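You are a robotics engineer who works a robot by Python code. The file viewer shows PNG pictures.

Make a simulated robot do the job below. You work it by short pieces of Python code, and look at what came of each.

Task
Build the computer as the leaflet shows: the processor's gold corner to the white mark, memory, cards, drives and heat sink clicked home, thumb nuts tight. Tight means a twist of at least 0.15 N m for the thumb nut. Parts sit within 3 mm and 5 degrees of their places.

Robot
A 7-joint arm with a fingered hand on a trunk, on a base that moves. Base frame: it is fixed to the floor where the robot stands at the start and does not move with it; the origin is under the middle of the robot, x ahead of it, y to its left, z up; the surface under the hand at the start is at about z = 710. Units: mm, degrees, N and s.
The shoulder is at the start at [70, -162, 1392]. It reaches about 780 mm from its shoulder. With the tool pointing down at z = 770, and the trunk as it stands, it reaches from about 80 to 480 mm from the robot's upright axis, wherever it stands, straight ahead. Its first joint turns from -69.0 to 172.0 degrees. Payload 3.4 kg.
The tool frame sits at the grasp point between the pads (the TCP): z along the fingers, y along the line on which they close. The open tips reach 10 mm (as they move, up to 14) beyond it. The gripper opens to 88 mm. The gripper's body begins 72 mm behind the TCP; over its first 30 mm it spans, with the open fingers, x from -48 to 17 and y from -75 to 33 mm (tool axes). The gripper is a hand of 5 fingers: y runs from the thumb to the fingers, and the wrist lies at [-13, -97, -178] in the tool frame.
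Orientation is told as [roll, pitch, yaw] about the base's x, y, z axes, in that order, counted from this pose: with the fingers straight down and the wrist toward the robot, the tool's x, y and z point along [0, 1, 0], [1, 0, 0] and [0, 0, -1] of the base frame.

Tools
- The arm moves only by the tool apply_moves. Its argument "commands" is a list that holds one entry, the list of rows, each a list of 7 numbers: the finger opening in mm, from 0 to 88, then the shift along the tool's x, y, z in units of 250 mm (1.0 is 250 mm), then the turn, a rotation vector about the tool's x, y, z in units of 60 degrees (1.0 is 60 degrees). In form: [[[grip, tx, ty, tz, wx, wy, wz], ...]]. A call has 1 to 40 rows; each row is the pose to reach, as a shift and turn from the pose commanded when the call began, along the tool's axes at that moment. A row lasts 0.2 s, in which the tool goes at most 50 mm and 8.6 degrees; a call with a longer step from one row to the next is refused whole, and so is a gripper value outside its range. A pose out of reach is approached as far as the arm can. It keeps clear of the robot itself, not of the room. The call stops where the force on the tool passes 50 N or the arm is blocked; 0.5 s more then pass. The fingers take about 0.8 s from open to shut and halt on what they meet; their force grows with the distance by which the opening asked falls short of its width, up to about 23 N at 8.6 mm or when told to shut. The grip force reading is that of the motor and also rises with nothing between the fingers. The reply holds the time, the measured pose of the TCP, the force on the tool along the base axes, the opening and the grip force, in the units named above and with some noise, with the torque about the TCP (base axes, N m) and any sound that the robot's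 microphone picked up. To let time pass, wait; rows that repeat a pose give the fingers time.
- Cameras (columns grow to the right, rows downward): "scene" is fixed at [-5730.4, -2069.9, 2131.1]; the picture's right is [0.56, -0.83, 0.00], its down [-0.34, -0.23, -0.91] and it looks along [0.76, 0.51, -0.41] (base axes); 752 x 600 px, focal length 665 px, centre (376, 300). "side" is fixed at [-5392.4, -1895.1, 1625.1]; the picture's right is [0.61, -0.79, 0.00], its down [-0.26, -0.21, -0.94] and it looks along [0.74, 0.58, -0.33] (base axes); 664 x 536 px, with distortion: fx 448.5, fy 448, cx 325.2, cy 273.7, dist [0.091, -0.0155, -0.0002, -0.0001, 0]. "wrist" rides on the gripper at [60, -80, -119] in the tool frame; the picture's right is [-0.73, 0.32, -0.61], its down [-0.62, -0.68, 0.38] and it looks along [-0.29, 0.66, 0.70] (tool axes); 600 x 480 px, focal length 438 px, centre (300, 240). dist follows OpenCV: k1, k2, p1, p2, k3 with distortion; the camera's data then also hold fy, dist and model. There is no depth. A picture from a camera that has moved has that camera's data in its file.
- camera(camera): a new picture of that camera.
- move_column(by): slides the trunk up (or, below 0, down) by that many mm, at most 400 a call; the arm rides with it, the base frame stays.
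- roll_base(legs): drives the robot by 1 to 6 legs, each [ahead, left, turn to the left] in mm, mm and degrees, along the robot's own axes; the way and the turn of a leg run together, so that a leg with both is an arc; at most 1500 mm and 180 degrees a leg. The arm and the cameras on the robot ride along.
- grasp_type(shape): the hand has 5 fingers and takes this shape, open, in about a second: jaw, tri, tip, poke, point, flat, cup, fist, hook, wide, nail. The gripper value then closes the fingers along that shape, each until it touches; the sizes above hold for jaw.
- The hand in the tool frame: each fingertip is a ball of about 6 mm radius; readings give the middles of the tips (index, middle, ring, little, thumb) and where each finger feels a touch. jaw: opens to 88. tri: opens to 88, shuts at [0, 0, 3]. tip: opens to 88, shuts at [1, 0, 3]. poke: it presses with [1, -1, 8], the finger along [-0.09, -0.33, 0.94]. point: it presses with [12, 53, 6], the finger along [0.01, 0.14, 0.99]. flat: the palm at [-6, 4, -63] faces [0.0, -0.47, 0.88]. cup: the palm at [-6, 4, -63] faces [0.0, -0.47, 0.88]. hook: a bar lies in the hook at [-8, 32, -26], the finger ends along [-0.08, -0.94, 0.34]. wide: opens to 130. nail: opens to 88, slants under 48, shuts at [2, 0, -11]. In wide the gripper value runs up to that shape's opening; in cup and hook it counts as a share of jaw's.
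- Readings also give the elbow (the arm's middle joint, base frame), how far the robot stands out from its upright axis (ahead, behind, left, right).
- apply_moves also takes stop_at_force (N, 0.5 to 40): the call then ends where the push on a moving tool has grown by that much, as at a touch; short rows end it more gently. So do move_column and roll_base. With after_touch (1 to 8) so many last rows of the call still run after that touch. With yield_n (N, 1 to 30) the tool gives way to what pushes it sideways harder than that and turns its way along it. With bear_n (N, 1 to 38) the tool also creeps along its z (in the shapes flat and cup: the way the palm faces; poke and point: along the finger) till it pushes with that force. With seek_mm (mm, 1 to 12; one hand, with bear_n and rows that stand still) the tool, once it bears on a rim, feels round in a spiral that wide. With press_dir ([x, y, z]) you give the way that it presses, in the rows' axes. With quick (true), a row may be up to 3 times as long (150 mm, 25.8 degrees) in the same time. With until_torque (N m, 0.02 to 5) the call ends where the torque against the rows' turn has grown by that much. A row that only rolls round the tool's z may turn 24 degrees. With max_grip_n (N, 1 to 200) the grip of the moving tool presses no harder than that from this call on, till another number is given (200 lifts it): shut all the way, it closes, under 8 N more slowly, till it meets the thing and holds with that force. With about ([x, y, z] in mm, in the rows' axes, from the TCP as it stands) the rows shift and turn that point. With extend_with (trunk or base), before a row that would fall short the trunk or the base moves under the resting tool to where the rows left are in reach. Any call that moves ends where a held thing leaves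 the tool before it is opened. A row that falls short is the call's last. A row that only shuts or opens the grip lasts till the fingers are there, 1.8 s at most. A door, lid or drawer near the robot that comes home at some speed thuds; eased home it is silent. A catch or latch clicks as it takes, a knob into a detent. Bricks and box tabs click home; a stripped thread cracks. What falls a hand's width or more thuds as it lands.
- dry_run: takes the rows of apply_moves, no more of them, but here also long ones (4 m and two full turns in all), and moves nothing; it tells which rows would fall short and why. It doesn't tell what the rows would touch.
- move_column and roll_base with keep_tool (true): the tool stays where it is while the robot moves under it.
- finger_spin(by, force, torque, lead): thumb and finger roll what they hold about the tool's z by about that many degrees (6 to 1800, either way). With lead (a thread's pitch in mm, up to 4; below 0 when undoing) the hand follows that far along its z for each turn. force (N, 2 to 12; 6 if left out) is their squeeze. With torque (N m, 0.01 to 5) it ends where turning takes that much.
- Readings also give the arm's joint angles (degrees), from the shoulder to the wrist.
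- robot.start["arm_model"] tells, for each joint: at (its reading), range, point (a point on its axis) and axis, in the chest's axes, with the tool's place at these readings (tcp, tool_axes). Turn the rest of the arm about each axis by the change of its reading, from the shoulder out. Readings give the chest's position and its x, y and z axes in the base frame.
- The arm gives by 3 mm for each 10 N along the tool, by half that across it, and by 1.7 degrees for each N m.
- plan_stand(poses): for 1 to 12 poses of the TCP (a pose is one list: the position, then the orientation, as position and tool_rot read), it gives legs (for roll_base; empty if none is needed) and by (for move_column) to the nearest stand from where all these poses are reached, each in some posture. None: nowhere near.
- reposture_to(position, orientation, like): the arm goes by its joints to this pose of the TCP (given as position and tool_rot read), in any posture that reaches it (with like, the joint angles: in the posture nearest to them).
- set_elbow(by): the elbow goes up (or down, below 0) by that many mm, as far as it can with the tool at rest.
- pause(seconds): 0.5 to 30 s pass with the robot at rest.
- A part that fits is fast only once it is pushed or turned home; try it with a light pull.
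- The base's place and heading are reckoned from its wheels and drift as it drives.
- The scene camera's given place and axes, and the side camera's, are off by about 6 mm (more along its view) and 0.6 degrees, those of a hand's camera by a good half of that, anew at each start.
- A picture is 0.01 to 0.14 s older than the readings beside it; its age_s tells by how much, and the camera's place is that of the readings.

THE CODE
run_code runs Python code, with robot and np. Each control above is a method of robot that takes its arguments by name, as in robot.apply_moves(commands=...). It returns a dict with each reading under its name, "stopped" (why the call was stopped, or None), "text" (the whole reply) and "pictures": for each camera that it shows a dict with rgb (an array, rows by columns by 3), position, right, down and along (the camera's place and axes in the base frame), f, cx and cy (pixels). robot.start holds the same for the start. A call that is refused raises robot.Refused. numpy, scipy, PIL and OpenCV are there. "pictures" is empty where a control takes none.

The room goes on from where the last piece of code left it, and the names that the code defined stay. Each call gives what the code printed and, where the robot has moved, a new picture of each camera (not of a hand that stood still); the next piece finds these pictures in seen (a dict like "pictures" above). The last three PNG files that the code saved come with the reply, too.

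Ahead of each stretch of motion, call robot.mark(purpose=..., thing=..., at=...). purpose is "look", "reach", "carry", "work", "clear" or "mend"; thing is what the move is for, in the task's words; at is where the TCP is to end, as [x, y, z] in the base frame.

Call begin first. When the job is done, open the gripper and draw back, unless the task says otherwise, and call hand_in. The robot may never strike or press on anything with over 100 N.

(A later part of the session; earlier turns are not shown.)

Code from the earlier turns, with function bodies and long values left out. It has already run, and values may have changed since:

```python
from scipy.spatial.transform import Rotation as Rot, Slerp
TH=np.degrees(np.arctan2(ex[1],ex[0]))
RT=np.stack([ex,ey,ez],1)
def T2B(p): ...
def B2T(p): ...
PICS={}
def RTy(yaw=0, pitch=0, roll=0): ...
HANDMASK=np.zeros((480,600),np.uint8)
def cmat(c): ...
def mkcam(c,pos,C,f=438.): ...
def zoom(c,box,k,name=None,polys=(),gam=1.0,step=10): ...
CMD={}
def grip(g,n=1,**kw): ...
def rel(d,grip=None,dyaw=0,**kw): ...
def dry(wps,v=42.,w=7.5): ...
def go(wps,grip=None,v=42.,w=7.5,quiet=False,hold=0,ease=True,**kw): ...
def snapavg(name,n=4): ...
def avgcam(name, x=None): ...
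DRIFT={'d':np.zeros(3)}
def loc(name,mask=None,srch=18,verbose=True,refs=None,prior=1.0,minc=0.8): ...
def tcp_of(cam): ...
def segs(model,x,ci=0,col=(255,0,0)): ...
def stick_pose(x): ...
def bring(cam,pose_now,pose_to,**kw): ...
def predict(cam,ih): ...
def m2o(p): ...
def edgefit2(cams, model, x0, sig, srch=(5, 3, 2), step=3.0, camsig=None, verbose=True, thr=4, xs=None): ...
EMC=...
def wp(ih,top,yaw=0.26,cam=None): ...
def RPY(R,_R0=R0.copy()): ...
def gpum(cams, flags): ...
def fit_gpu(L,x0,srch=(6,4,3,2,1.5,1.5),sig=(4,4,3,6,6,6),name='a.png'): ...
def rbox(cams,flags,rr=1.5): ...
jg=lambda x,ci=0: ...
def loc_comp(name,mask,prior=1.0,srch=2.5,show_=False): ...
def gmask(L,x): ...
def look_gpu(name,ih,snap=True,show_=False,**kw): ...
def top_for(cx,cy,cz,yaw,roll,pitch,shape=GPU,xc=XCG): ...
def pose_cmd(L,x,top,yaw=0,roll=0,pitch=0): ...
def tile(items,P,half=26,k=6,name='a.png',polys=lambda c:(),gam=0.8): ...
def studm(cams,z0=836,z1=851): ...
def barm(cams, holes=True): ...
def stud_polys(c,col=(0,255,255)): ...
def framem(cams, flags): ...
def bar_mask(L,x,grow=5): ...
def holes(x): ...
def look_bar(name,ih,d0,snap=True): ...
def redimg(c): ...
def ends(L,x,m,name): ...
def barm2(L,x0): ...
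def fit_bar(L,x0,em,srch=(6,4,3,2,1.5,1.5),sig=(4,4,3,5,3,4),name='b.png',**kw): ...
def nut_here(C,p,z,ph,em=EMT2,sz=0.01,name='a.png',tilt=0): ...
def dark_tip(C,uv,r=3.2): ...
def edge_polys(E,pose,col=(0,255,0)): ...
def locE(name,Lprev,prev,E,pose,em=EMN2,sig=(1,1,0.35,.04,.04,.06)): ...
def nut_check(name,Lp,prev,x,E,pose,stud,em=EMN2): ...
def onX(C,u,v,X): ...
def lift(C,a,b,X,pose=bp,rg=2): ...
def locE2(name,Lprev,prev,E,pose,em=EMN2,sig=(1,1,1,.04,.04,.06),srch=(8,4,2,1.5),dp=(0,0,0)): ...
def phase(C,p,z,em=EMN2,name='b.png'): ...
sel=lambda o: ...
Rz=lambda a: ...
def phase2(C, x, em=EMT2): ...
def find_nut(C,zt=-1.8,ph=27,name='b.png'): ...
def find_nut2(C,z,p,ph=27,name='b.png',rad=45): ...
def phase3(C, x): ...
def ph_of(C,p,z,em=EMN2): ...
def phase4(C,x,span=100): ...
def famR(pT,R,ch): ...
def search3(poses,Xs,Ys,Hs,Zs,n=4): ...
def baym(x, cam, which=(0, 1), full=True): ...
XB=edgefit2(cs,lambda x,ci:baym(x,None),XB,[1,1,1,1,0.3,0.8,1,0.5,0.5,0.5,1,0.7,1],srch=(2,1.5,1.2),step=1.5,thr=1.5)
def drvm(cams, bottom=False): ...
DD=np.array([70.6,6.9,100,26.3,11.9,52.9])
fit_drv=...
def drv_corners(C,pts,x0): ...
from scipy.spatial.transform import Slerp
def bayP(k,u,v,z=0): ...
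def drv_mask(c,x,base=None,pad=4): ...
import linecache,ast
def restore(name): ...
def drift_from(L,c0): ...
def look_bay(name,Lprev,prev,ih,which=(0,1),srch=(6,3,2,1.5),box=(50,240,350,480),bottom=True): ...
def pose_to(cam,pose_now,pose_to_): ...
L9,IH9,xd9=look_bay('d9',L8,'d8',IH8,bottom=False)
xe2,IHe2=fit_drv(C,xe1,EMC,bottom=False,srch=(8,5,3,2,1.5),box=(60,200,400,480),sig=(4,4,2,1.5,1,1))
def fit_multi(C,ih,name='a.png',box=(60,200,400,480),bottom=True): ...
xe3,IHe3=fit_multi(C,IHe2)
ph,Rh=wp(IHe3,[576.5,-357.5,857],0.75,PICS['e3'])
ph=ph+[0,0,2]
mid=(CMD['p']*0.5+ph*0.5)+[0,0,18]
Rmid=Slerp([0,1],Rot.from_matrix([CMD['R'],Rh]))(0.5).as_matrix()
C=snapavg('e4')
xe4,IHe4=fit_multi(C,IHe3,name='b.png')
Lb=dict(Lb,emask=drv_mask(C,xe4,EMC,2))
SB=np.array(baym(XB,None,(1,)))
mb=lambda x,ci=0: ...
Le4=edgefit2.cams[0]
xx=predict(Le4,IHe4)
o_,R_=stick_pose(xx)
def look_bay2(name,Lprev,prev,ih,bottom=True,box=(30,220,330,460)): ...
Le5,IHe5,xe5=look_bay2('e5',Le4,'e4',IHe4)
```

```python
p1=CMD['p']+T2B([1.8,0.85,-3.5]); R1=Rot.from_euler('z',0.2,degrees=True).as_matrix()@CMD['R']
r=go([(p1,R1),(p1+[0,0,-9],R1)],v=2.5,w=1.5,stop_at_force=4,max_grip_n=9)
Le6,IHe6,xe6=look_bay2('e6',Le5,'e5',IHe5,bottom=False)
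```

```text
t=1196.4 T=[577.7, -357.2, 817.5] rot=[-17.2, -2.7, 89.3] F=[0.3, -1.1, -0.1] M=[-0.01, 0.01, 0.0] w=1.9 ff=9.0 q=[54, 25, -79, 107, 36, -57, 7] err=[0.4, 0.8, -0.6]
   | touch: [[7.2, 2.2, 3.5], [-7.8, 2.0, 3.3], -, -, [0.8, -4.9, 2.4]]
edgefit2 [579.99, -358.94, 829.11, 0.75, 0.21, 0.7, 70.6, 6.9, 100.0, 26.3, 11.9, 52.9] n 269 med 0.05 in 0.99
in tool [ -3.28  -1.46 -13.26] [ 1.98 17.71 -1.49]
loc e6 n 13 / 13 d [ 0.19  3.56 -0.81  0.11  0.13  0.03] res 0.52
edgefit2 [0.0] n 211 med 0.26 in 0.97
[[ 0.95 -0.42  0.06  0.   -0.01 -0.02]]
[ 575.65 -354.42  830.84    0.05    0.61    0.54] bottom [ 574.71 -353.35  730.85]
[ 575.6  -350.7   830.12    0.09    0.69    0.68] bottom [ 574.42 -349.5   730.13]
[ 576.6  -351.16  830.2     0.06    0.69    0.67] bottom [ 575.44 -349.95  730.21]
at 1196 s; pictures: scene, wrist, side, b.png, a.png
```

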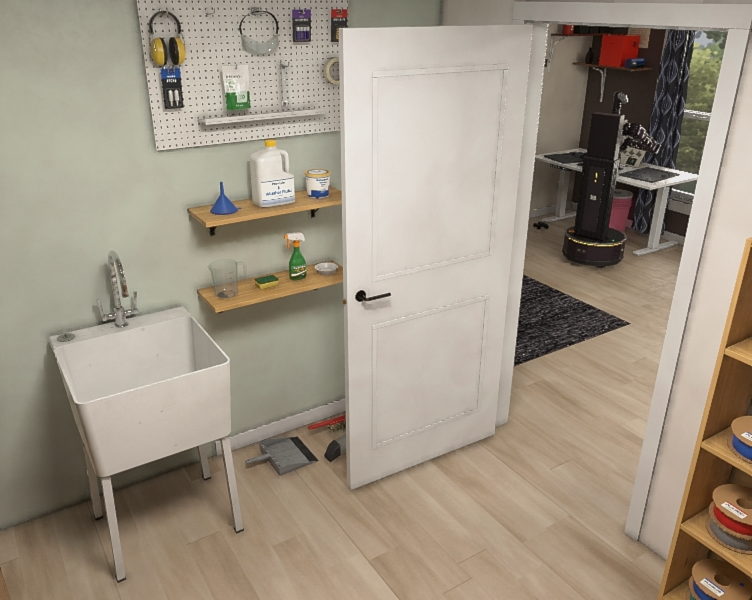

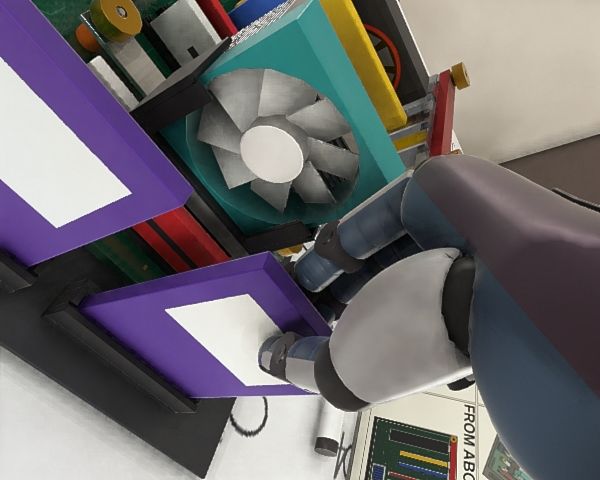

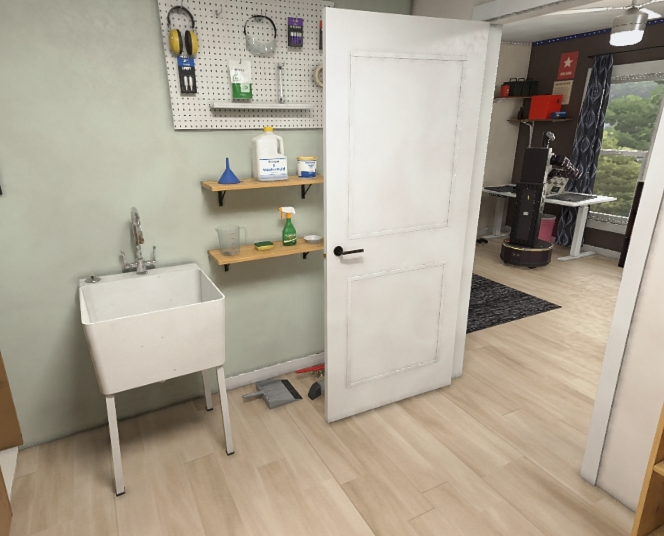

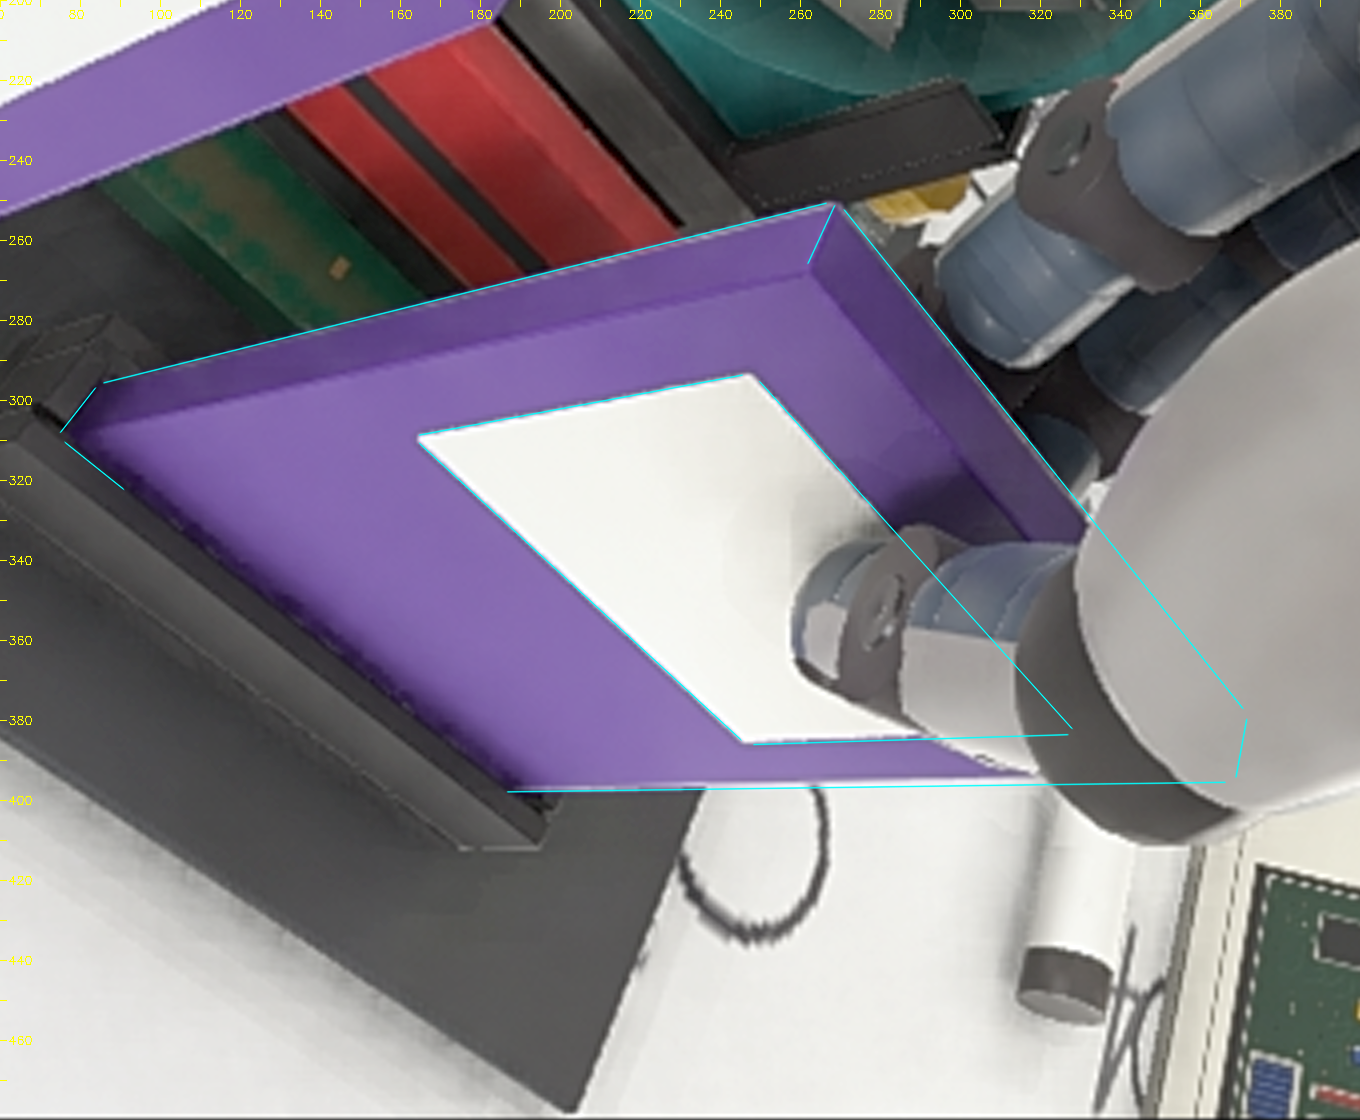

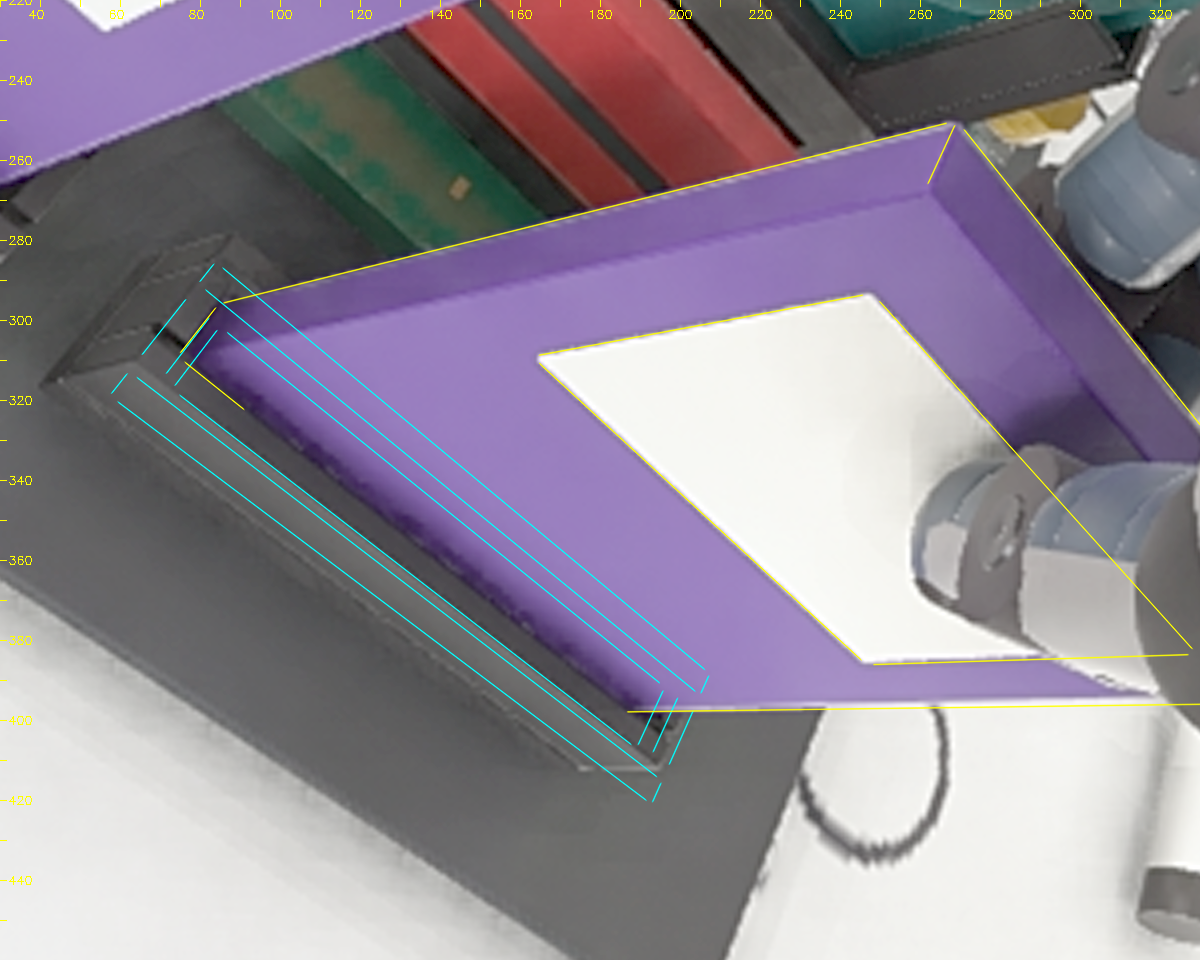

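```python
robot.mark(purpose='work',thing='second purple drive',at=(CMD['p']+[0,0,-7]).tolist())
r=rel([0,0,-22],v=2.5,stop_at_force=22,max_grip_n=15)
def look_bay3(name,Lprev,prev,ih,box=(30,220,330,460)):
    C=snapavg(name); c0=avgcam(name); a=avgcam(prev)
    x,ih2=fit_drv(C,predict(C,ih),EMC,bottom=False,srch=(6,3,2,1.5),name='b.png',box=(60,200,400,480))
    c1=mkcam(c0,c0['position']+Lprev['position']-a['position'],cmat(Lprev)@cmat(a).T@cmat(c0)); c1['emask']=drv_mask(C,x,EMC,2)
    SB=np.array(baym(XB,None,(1,))); mb=lambda x,ci=0:SB
    edgefit2([c1],mb,[0.],[0],srch=(3,2,1.5),step=1.5,camsig=(1,1,0.4,.06,.06,.3),thr=2.5); L=edgefit2.cams[0]
    for LL in (c1,L):
        xx=predict(LL,ih2); o_,R_=stick_pose(xx); print(xx.round(2),'bottom',(o_+R_@[0,0,-100]).round(2))
    m=drvm([L],False)
    zoom(L,box,4,'a.png',gam=0.55,polys=segs(mb,XB,0,(0,255,255))+segs(m,np.r_[xx,DD],0,(255,255,0)))
    return L,ih2,xx
Le7,IHe7,xe7=look_bay3('e7',Le5,'e5',IHe6)
```

```text
t=1199.0 T=[576.6, -357.2, 808.7] rot=[-17.3, -3.0, 89.6] F=[-1.6, -1.6, 4.7] M=[0.04, -0.01, -0.01] w=1.9 ff=15.2 q=[53, 24, -79, 106, 35, -56, 7] err=[-0.8, 0.8, 0.0]
   | touch: [[7.3, 0.4, 2.9], [-9.5, 0.7, 2.0], -, -, [0.1, -5.1, 1.6]]
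   | heard: snap
   | stopped in row 10: the force on the tool changed by as much as was asked; the commanded pose now lies on the row's line, as far along as the tool got
edgefit2 [577.4, -360.1, 823.57, 0.9, 0.37, -0.53, 70.6, 6.9, 100.0, 26.3, 11.9, 52.9] n 257 med 0.22 in 0.98
in tool [ -3.23  -2.1  -14.59] [ 1.98 16.81 -1.69]
edgefit2 [0.0] n 41 med 0.2 in 0.85
[[ 0.32  0.11  0.12  0.01 -0.01 -0.14]]
[ 573.53 -355.43  824.26    0.35    0.82   -0.59] bottom [ 574.55 -353.99  724.28]
[ 574.06 -355.55  824.4     0.21    0.83   -0.6 ] bottom [ 575.09 -354.1   724.42]
at 1199 s; pictures: scene, wrist, side, b.png, a.png
```

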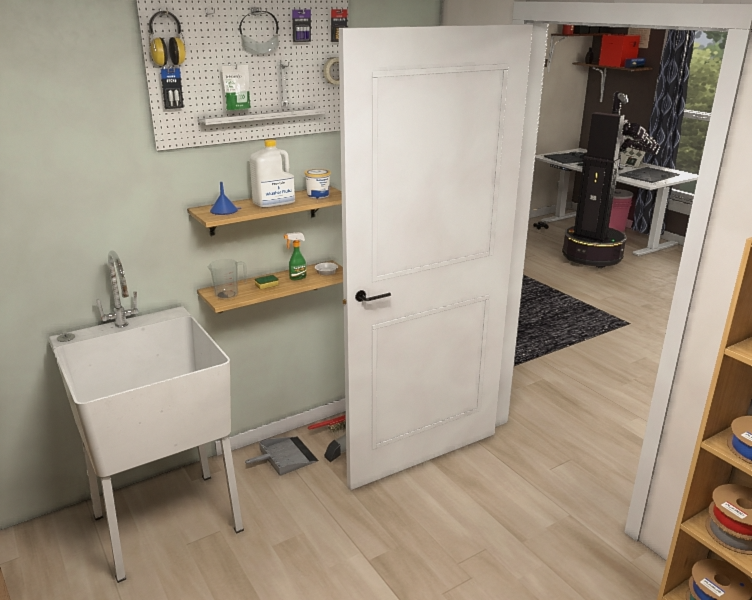

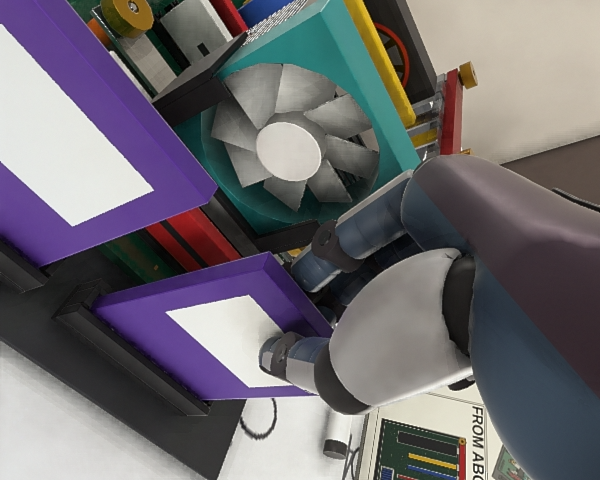

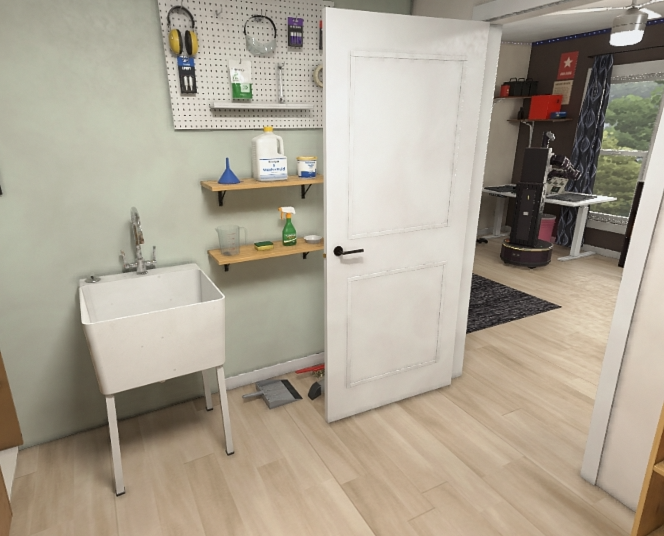

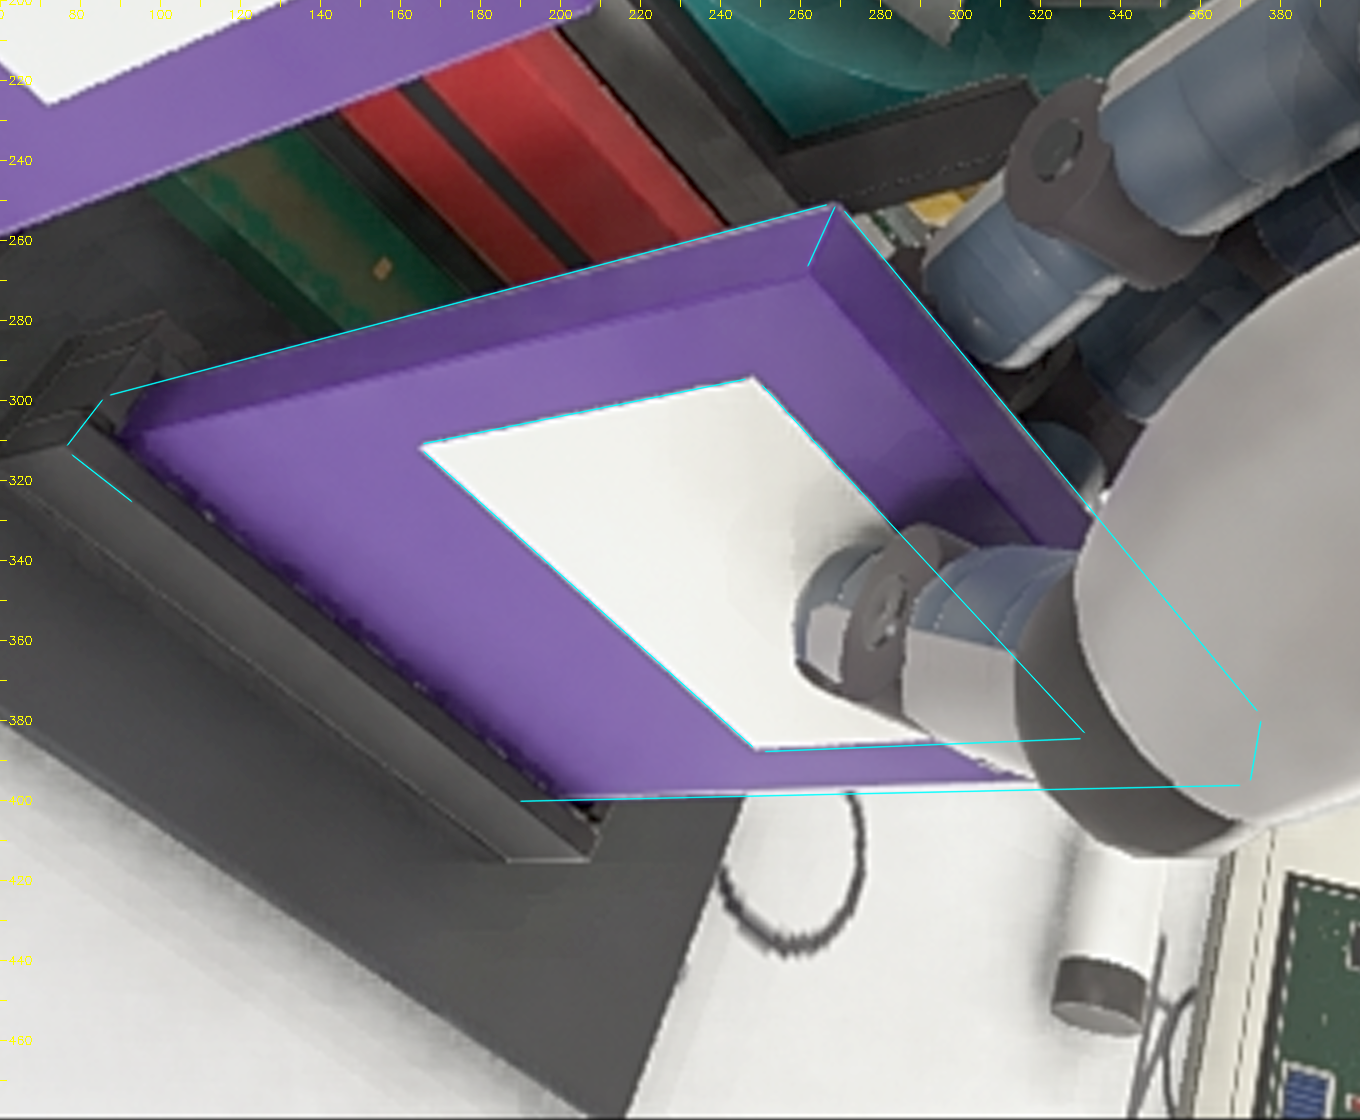

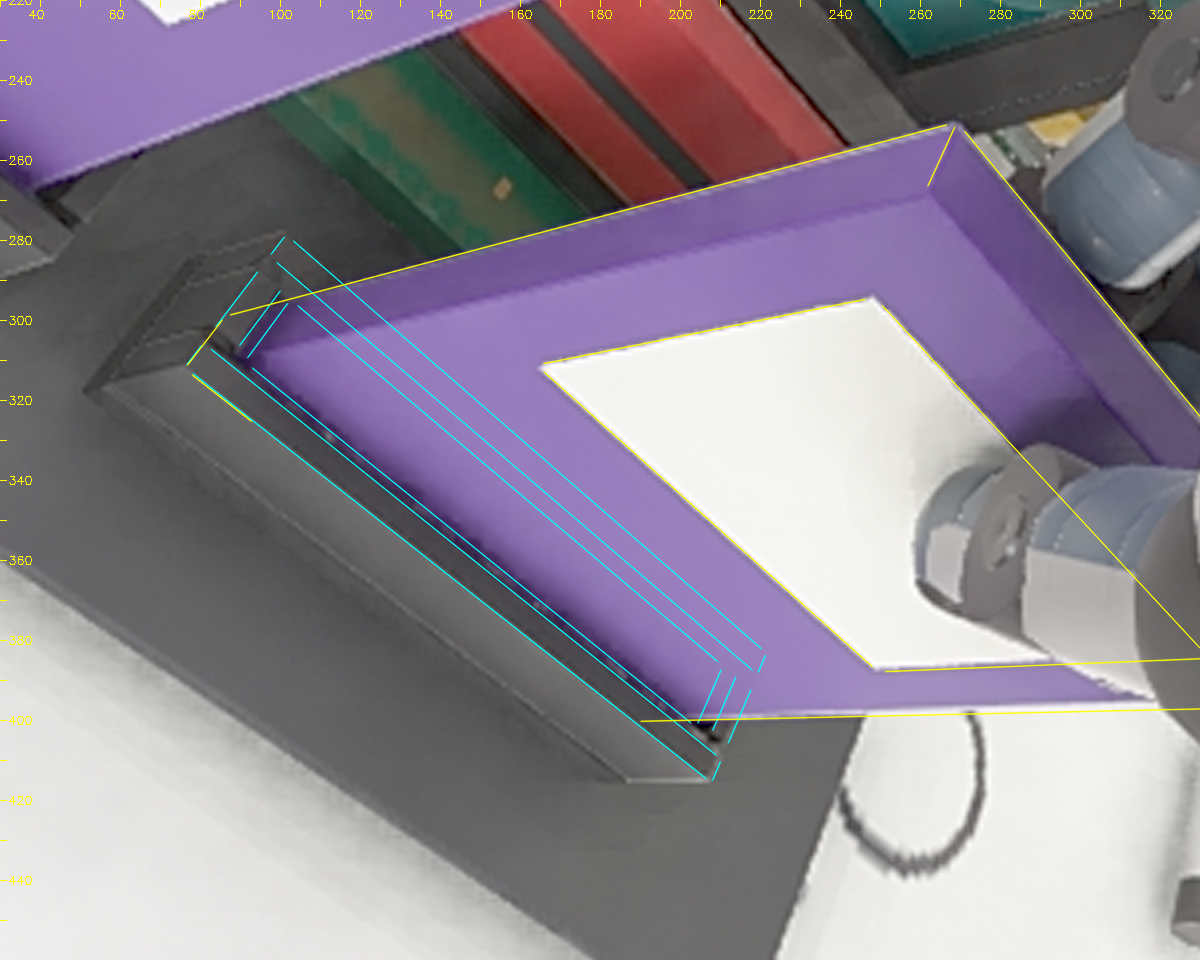

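```python
r=rel([0,0,5.5],v=2.5,hold=2,max_grip_n=15)
Le8,IHe8,xe8=look_bay3('e8',Le7,'e7',IHe7)
```

```text
t=1200.2 T=[575.4, -358.5, 810.4] rot=[-17.1, -3.0, 89.5] F=[-2.0, 2.7, -3.9] M=[0.0, -0.01, 0.02] w=0.9 ff=14.8 q=[54, 25, -79, 107, 36, -56, 7] err=[-2.0, -0.5, -3.8]
   | mean force: [-1.22, 2.44, -4.51]
   | touch: [[8.1, 1.8, 4.0], [-8.7, 1.9, 3.1], -, -, [-0.2, -5.5, 2.8]]
edgefit2 [577.86, -360.48, 823.14, 0.94, 0.48, -0.4, 70.6, 6.9, 100.0, 26.3, 11.9, 52.9] n 256 med 0.2 in 0.97
in tool [ -2.64  -1.73 -13.55] [ 1.74 16.6  -1.61]
edgefit2 [0.0] n 49 med 0.26 in 0.8
[[ 0.53  0.05  0.11  0.   -0.02  0.06]]
[ 573.6  -356.14  824.47    0.16    1.01   -0.54] bottom [ 574.53 -354.38  724.49]
[ 574.06 -355.99  824.62    0.22    1.01   -0.55] bottom [ 575.02 -354.23  724.64]
at 1200 s; pictures: scene, wrist, side, b.png, a.png
```

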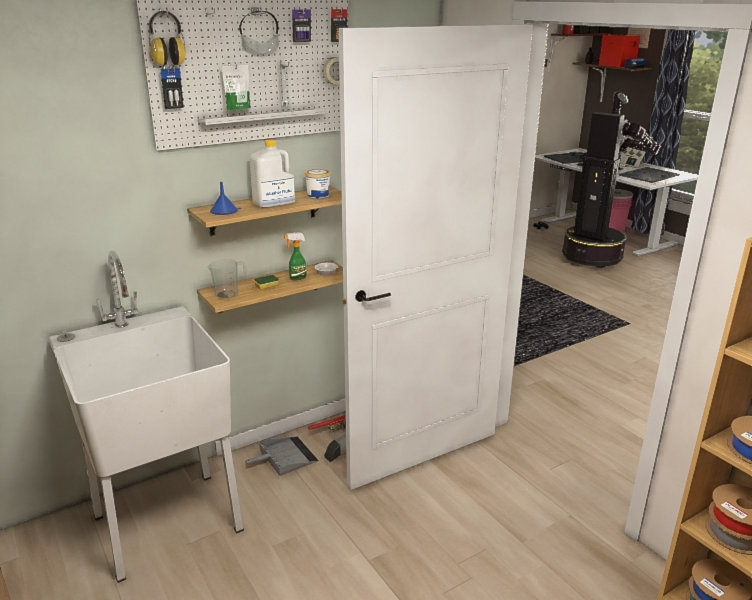

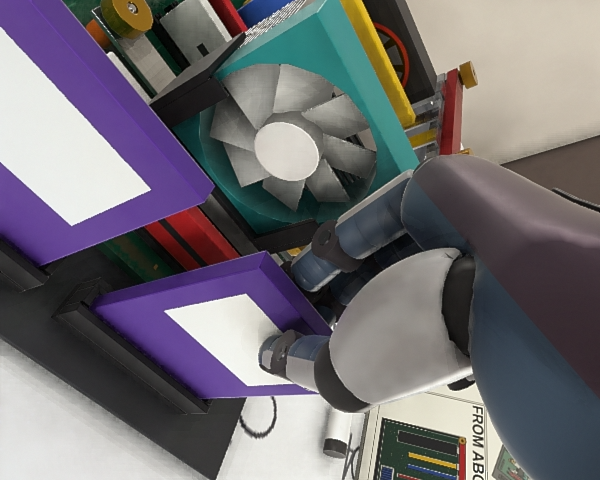

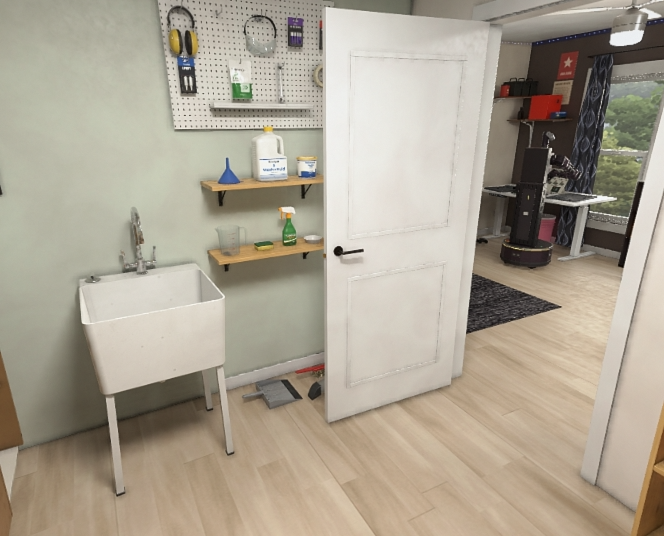

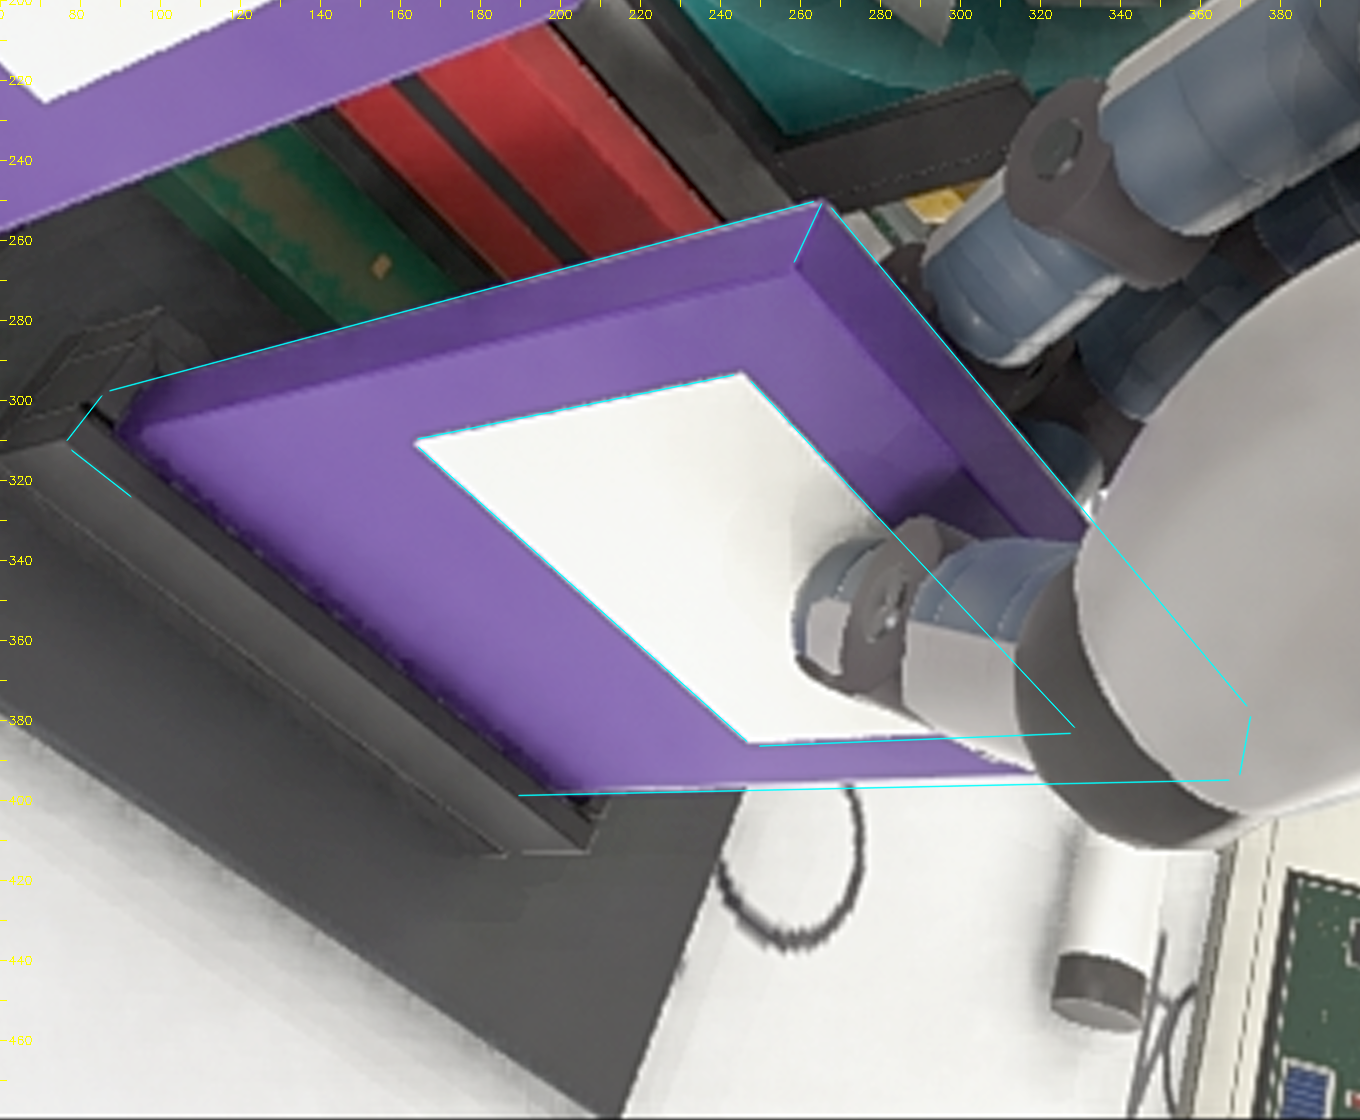

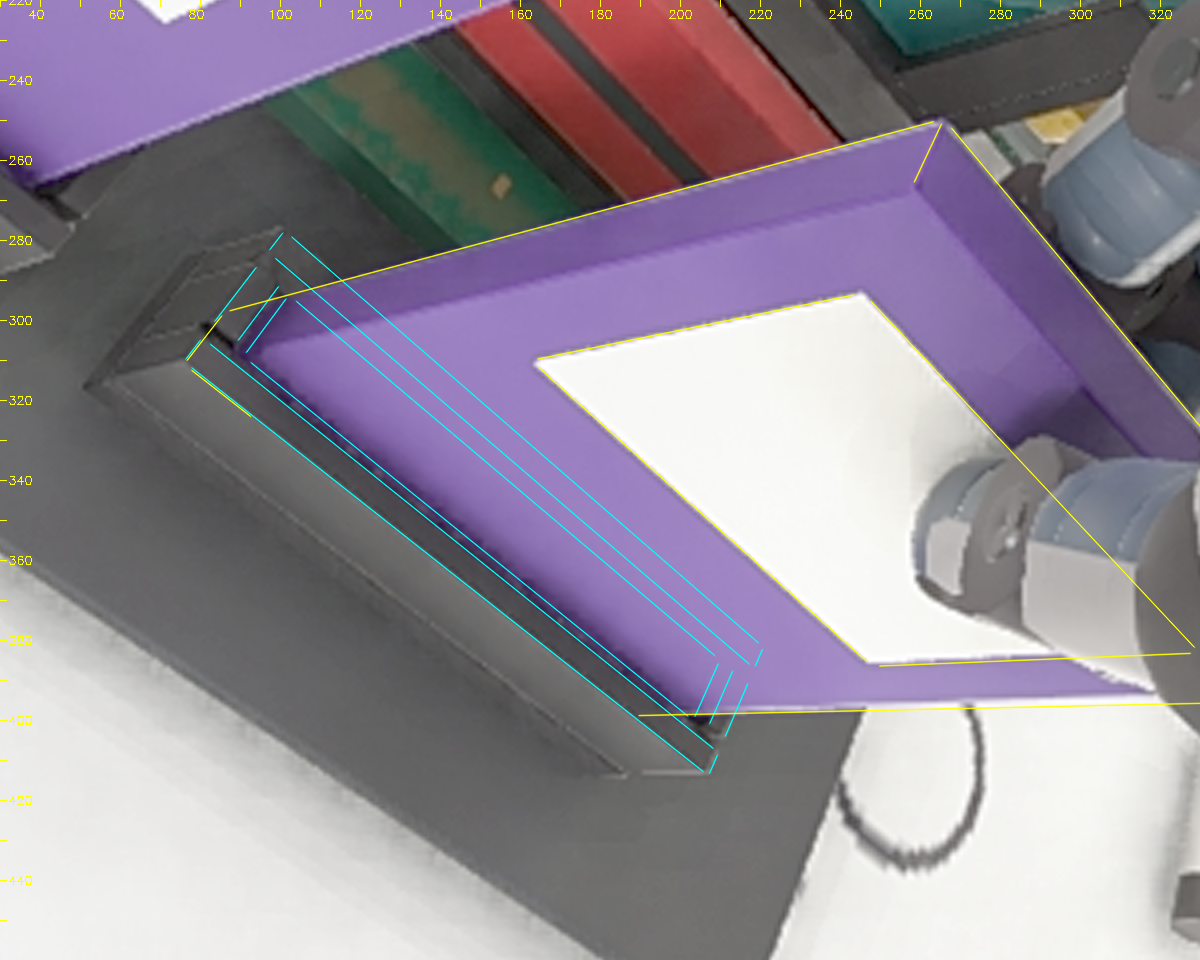

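```python
pf=T2B([585,-500,1010]); Rf=RTy(96,0,0)
p0=CMD['p'].copy()
W=[(p0+[0,0,42],CMD['R'],26),(p0+T2B([0,-30,95]),CMD['R'],40),(pf,Rf,88)]
rr=dry([w[:2] for w in W])
if 'every row is in reach' in rr['text']:
    robot.mark(purpose='clear',thing='second purple drive',at=pf.tolist())
    r=go([(CMD['p']+[0,0,-3],CMD['R'],26)],hold=1,max_grip_n=200)
    r=go(W,v=38)
    C=snapavg('fin')
    zoom(C,(40,0,440,320),3,'a.png',gam=0.75)
```

```text
every row is in reach

t=1201.2 T=[578.2, -359.7, 810.7] rot=[-17.4, -2.9, 89.5] F=[0.3, -0.1, -0.6] M=[-0.01, 0.03, -0.05] w=24.7 ff=0.0 q=[53, 25, -79, 107, 35, -56, 7] err=[0.8, -1.7, -0.5]
t=1204.0 T=[588.6, -500.7, 1007.3] rot=[-0.1, -0.2, 95.8] F=[-0.5, 0.4, 0.5] M=[-0.0, 0.01, -0.01] w=83.6 ff=0.1 q=[79, 50, -67, 117, 98, -70, -12] err=[3.6, -0.7, -2.7]
at 1204 s; pictures: scene, wrist, side, a.png
```

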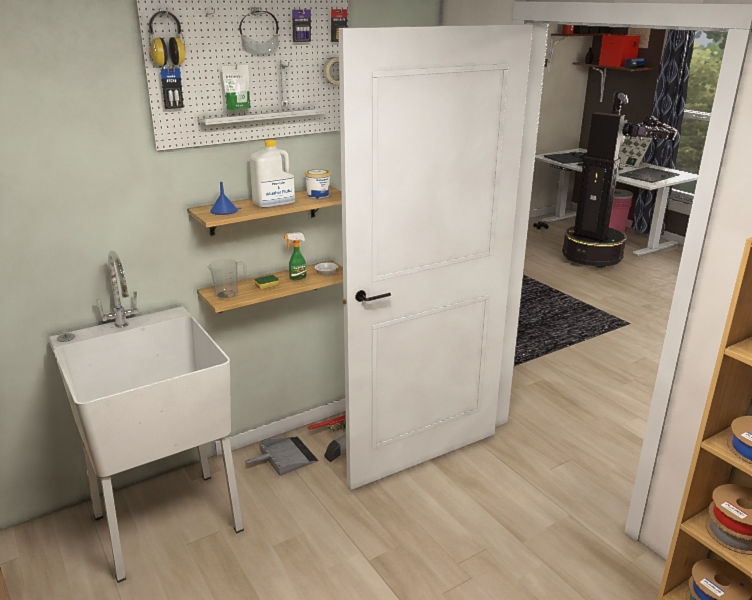

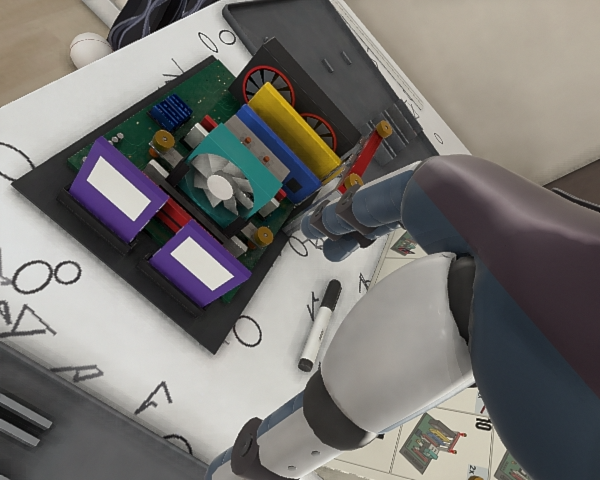

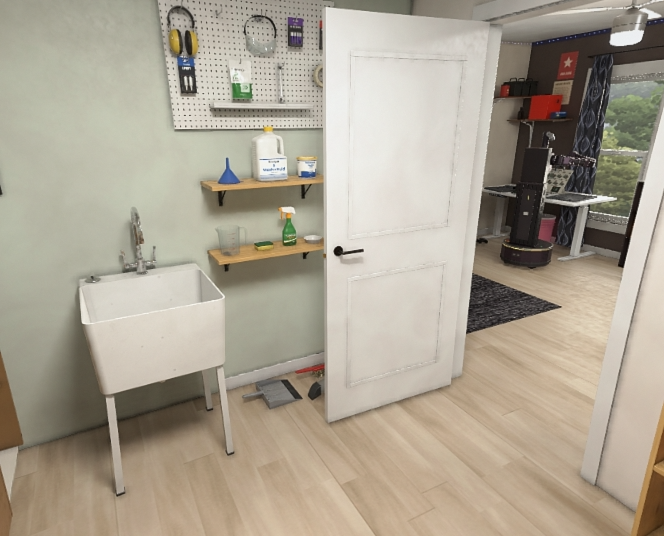

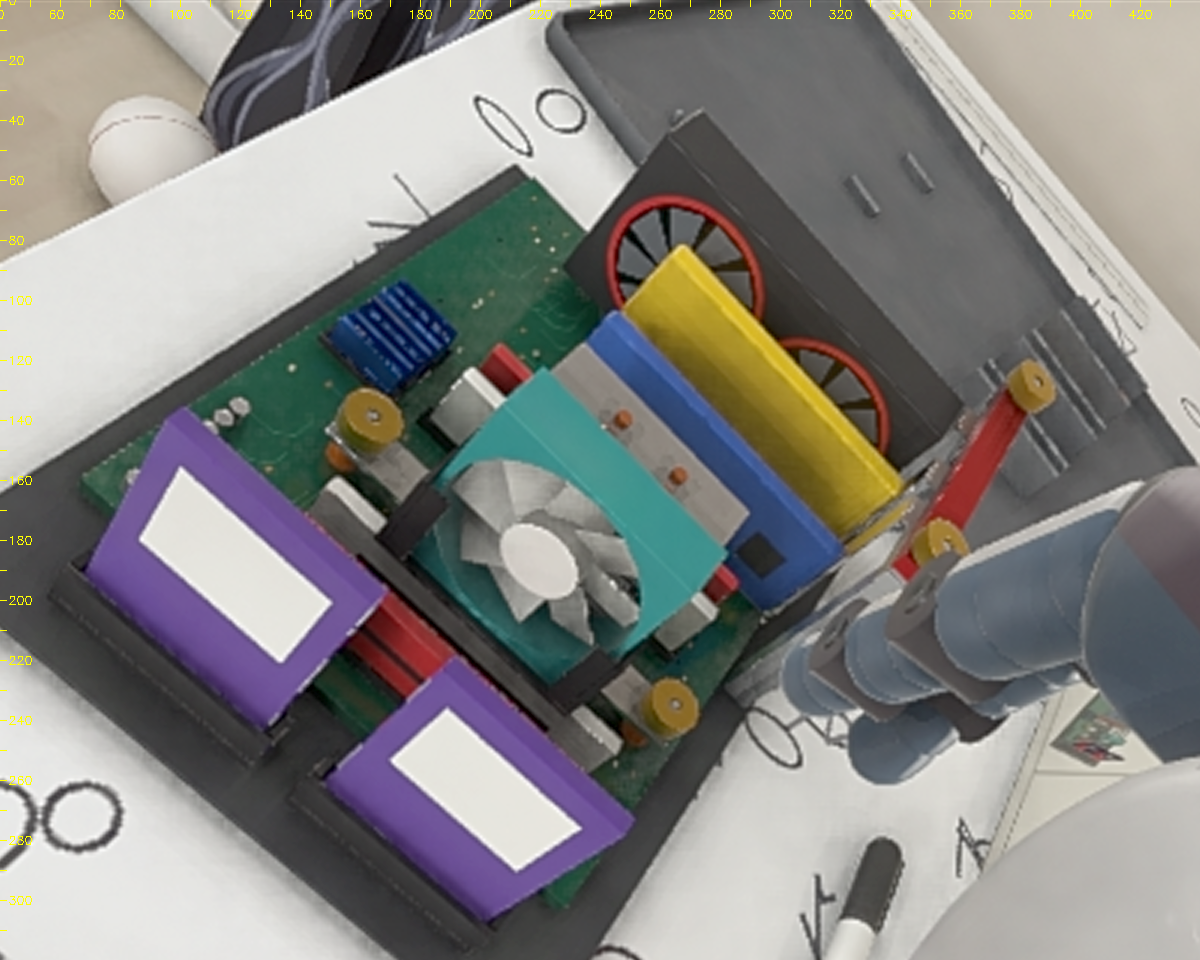

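```python
C=PICS['fin']; c0=avgcam('fin'); DRIFT['d']=drift_from(L9,avgcam('d9'))
Lf=loc('fin',mask=HANDMASK,prior=3.0,minc=0.7); Lf=dict(Lf,emask=HANDMASK)
def dm2(x,ci=0):
    out=[]
    for k in (0,1):
        o,R=stick_pose(x[6*k:6*k+6]); a,b=DD[0]/2,DD[1]/2; lw,l0,l1=DD[3:6]; e=b+.1
        E=[([-a+1,b,0],[a-1,b,0]),([-a,-b,-1],[-a,-b,-85]),([a,-b,-1],[a,-b,-85]),([-lw+1,-e,-l0],[lw-1,-e,-l0]),([-lw+1,-e,-l1],[lw-1,-e,-l1]),([-lw,-e,-l0-1],[-lw,-e,-l1+1]),([lw,-e,-l0-1],[lw,-e,-l1+1])]
        out.append((o+np.array(E,float)@R.T)@RT.T)
    return np.concatenate(out)
xx=edgefit2([Lf],dm2,[479.76,-354.77,824.7,.23,0,0,575.5,-354.29,824.7,.23,0,0],[2,1,2,1,1,1]*2,srch=(4,2,1.5),step=1.5)
zoom(Lf,(40,120,280,330),5,'a.png',gam=0.7,polys=segs(dm2,xx,0,(0,255,255)))
import glob,os
print([ (f,os.path.getsize(f)) for f in glob.glob('*.png')]); print(list(PICS)[:25])
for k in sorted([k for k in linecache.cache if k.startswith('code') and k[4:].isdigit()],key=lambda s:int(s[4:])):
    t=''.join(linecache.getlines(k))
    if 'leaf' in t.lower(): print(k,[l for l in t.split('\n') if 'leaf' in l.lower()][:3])
```

```text
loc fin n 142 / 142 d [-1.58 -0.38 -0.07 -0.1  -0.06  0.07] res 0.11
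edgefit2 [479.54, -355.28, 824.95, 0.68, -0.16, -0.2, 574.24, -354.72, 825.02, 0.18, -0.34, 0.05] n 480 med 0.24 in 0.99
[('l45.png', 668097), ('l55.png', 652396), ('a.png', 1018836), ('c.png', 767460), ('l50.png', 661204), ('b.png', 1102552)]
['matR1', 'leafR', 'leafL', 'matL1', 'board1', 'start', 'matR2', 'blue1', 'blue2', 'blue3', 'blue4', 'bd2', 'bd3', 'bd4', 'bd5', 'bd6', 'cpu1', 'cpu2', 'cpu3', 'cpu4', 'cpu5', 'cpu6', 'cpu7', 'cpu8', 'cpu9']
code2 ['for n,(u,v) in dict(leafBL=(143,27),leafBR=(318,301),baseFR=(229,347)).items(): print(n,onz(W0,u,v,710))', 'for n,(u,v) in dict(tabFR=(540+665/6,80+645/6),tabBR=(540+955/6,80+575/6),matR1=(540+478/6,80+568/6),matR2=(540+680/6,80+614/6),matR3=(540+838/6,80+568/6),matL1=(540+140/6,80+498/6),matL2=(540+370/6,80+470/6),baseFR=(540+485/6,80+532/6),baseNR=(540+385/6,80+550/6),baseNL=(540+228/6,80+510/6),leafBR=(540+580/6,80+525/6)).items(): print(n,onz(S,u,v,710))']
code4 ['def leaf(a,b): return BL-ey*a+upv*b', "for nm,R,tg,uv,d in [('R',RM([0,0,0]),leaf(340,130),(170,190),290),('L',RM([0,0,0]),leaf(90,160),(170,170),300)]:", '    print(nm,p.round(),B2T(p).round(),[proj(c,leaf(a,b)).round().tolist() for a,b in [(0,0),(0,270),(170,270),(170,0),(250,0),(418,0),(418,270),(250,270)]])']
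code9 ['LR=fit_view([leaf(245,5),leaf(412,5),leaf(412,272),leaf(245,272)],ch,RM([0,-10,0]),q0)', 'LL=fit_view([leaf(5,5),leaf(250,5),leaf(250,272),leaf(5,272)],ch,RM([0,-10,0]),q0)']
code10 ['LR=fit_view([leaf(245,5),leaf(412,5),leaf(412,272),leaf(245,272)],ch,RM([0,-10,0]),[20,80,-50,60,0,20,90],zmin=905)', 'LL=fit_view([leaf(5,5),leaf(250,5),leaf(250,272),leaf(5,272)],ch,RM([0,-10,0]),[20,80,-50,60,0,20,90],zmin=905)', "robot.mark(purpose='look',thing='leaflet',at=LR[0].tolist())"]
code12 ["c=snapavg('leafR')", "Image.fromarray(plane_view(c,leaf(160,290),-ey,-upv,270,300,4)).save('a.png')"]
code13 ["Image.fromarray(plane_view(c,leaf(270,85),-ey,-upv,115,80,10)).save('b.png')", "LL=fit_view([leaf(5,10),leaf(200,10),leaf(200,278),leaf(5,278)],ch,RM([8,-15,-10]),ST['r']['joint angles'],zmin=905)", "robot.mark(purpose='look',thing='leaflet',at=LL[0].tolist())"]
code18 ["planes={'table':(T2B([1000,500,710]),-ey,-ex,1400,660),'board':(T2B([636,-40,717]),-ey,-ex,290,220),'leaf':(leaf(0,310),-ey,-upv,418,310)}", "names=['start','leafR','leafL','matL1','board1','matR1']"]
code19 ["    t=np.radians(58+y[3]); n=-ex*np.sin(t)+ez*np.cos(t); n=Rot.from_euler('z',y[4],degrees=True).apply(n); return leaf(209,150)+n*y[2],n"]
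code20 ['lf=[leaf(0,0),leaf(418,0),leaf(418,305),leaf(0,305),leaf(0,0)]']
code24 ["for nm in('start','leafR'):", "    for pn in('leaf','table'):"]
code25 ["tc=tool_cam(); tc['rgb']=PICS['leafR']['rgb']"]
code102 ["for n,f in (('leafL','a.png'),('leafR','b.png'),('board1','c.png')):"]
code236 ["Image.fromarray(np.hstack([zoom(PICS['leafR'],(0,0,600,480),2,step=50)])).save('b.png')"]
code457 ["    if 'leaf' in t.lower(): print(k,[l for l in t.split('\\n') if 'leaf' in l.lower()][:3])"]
at 1204 s; pictures: a.png
```

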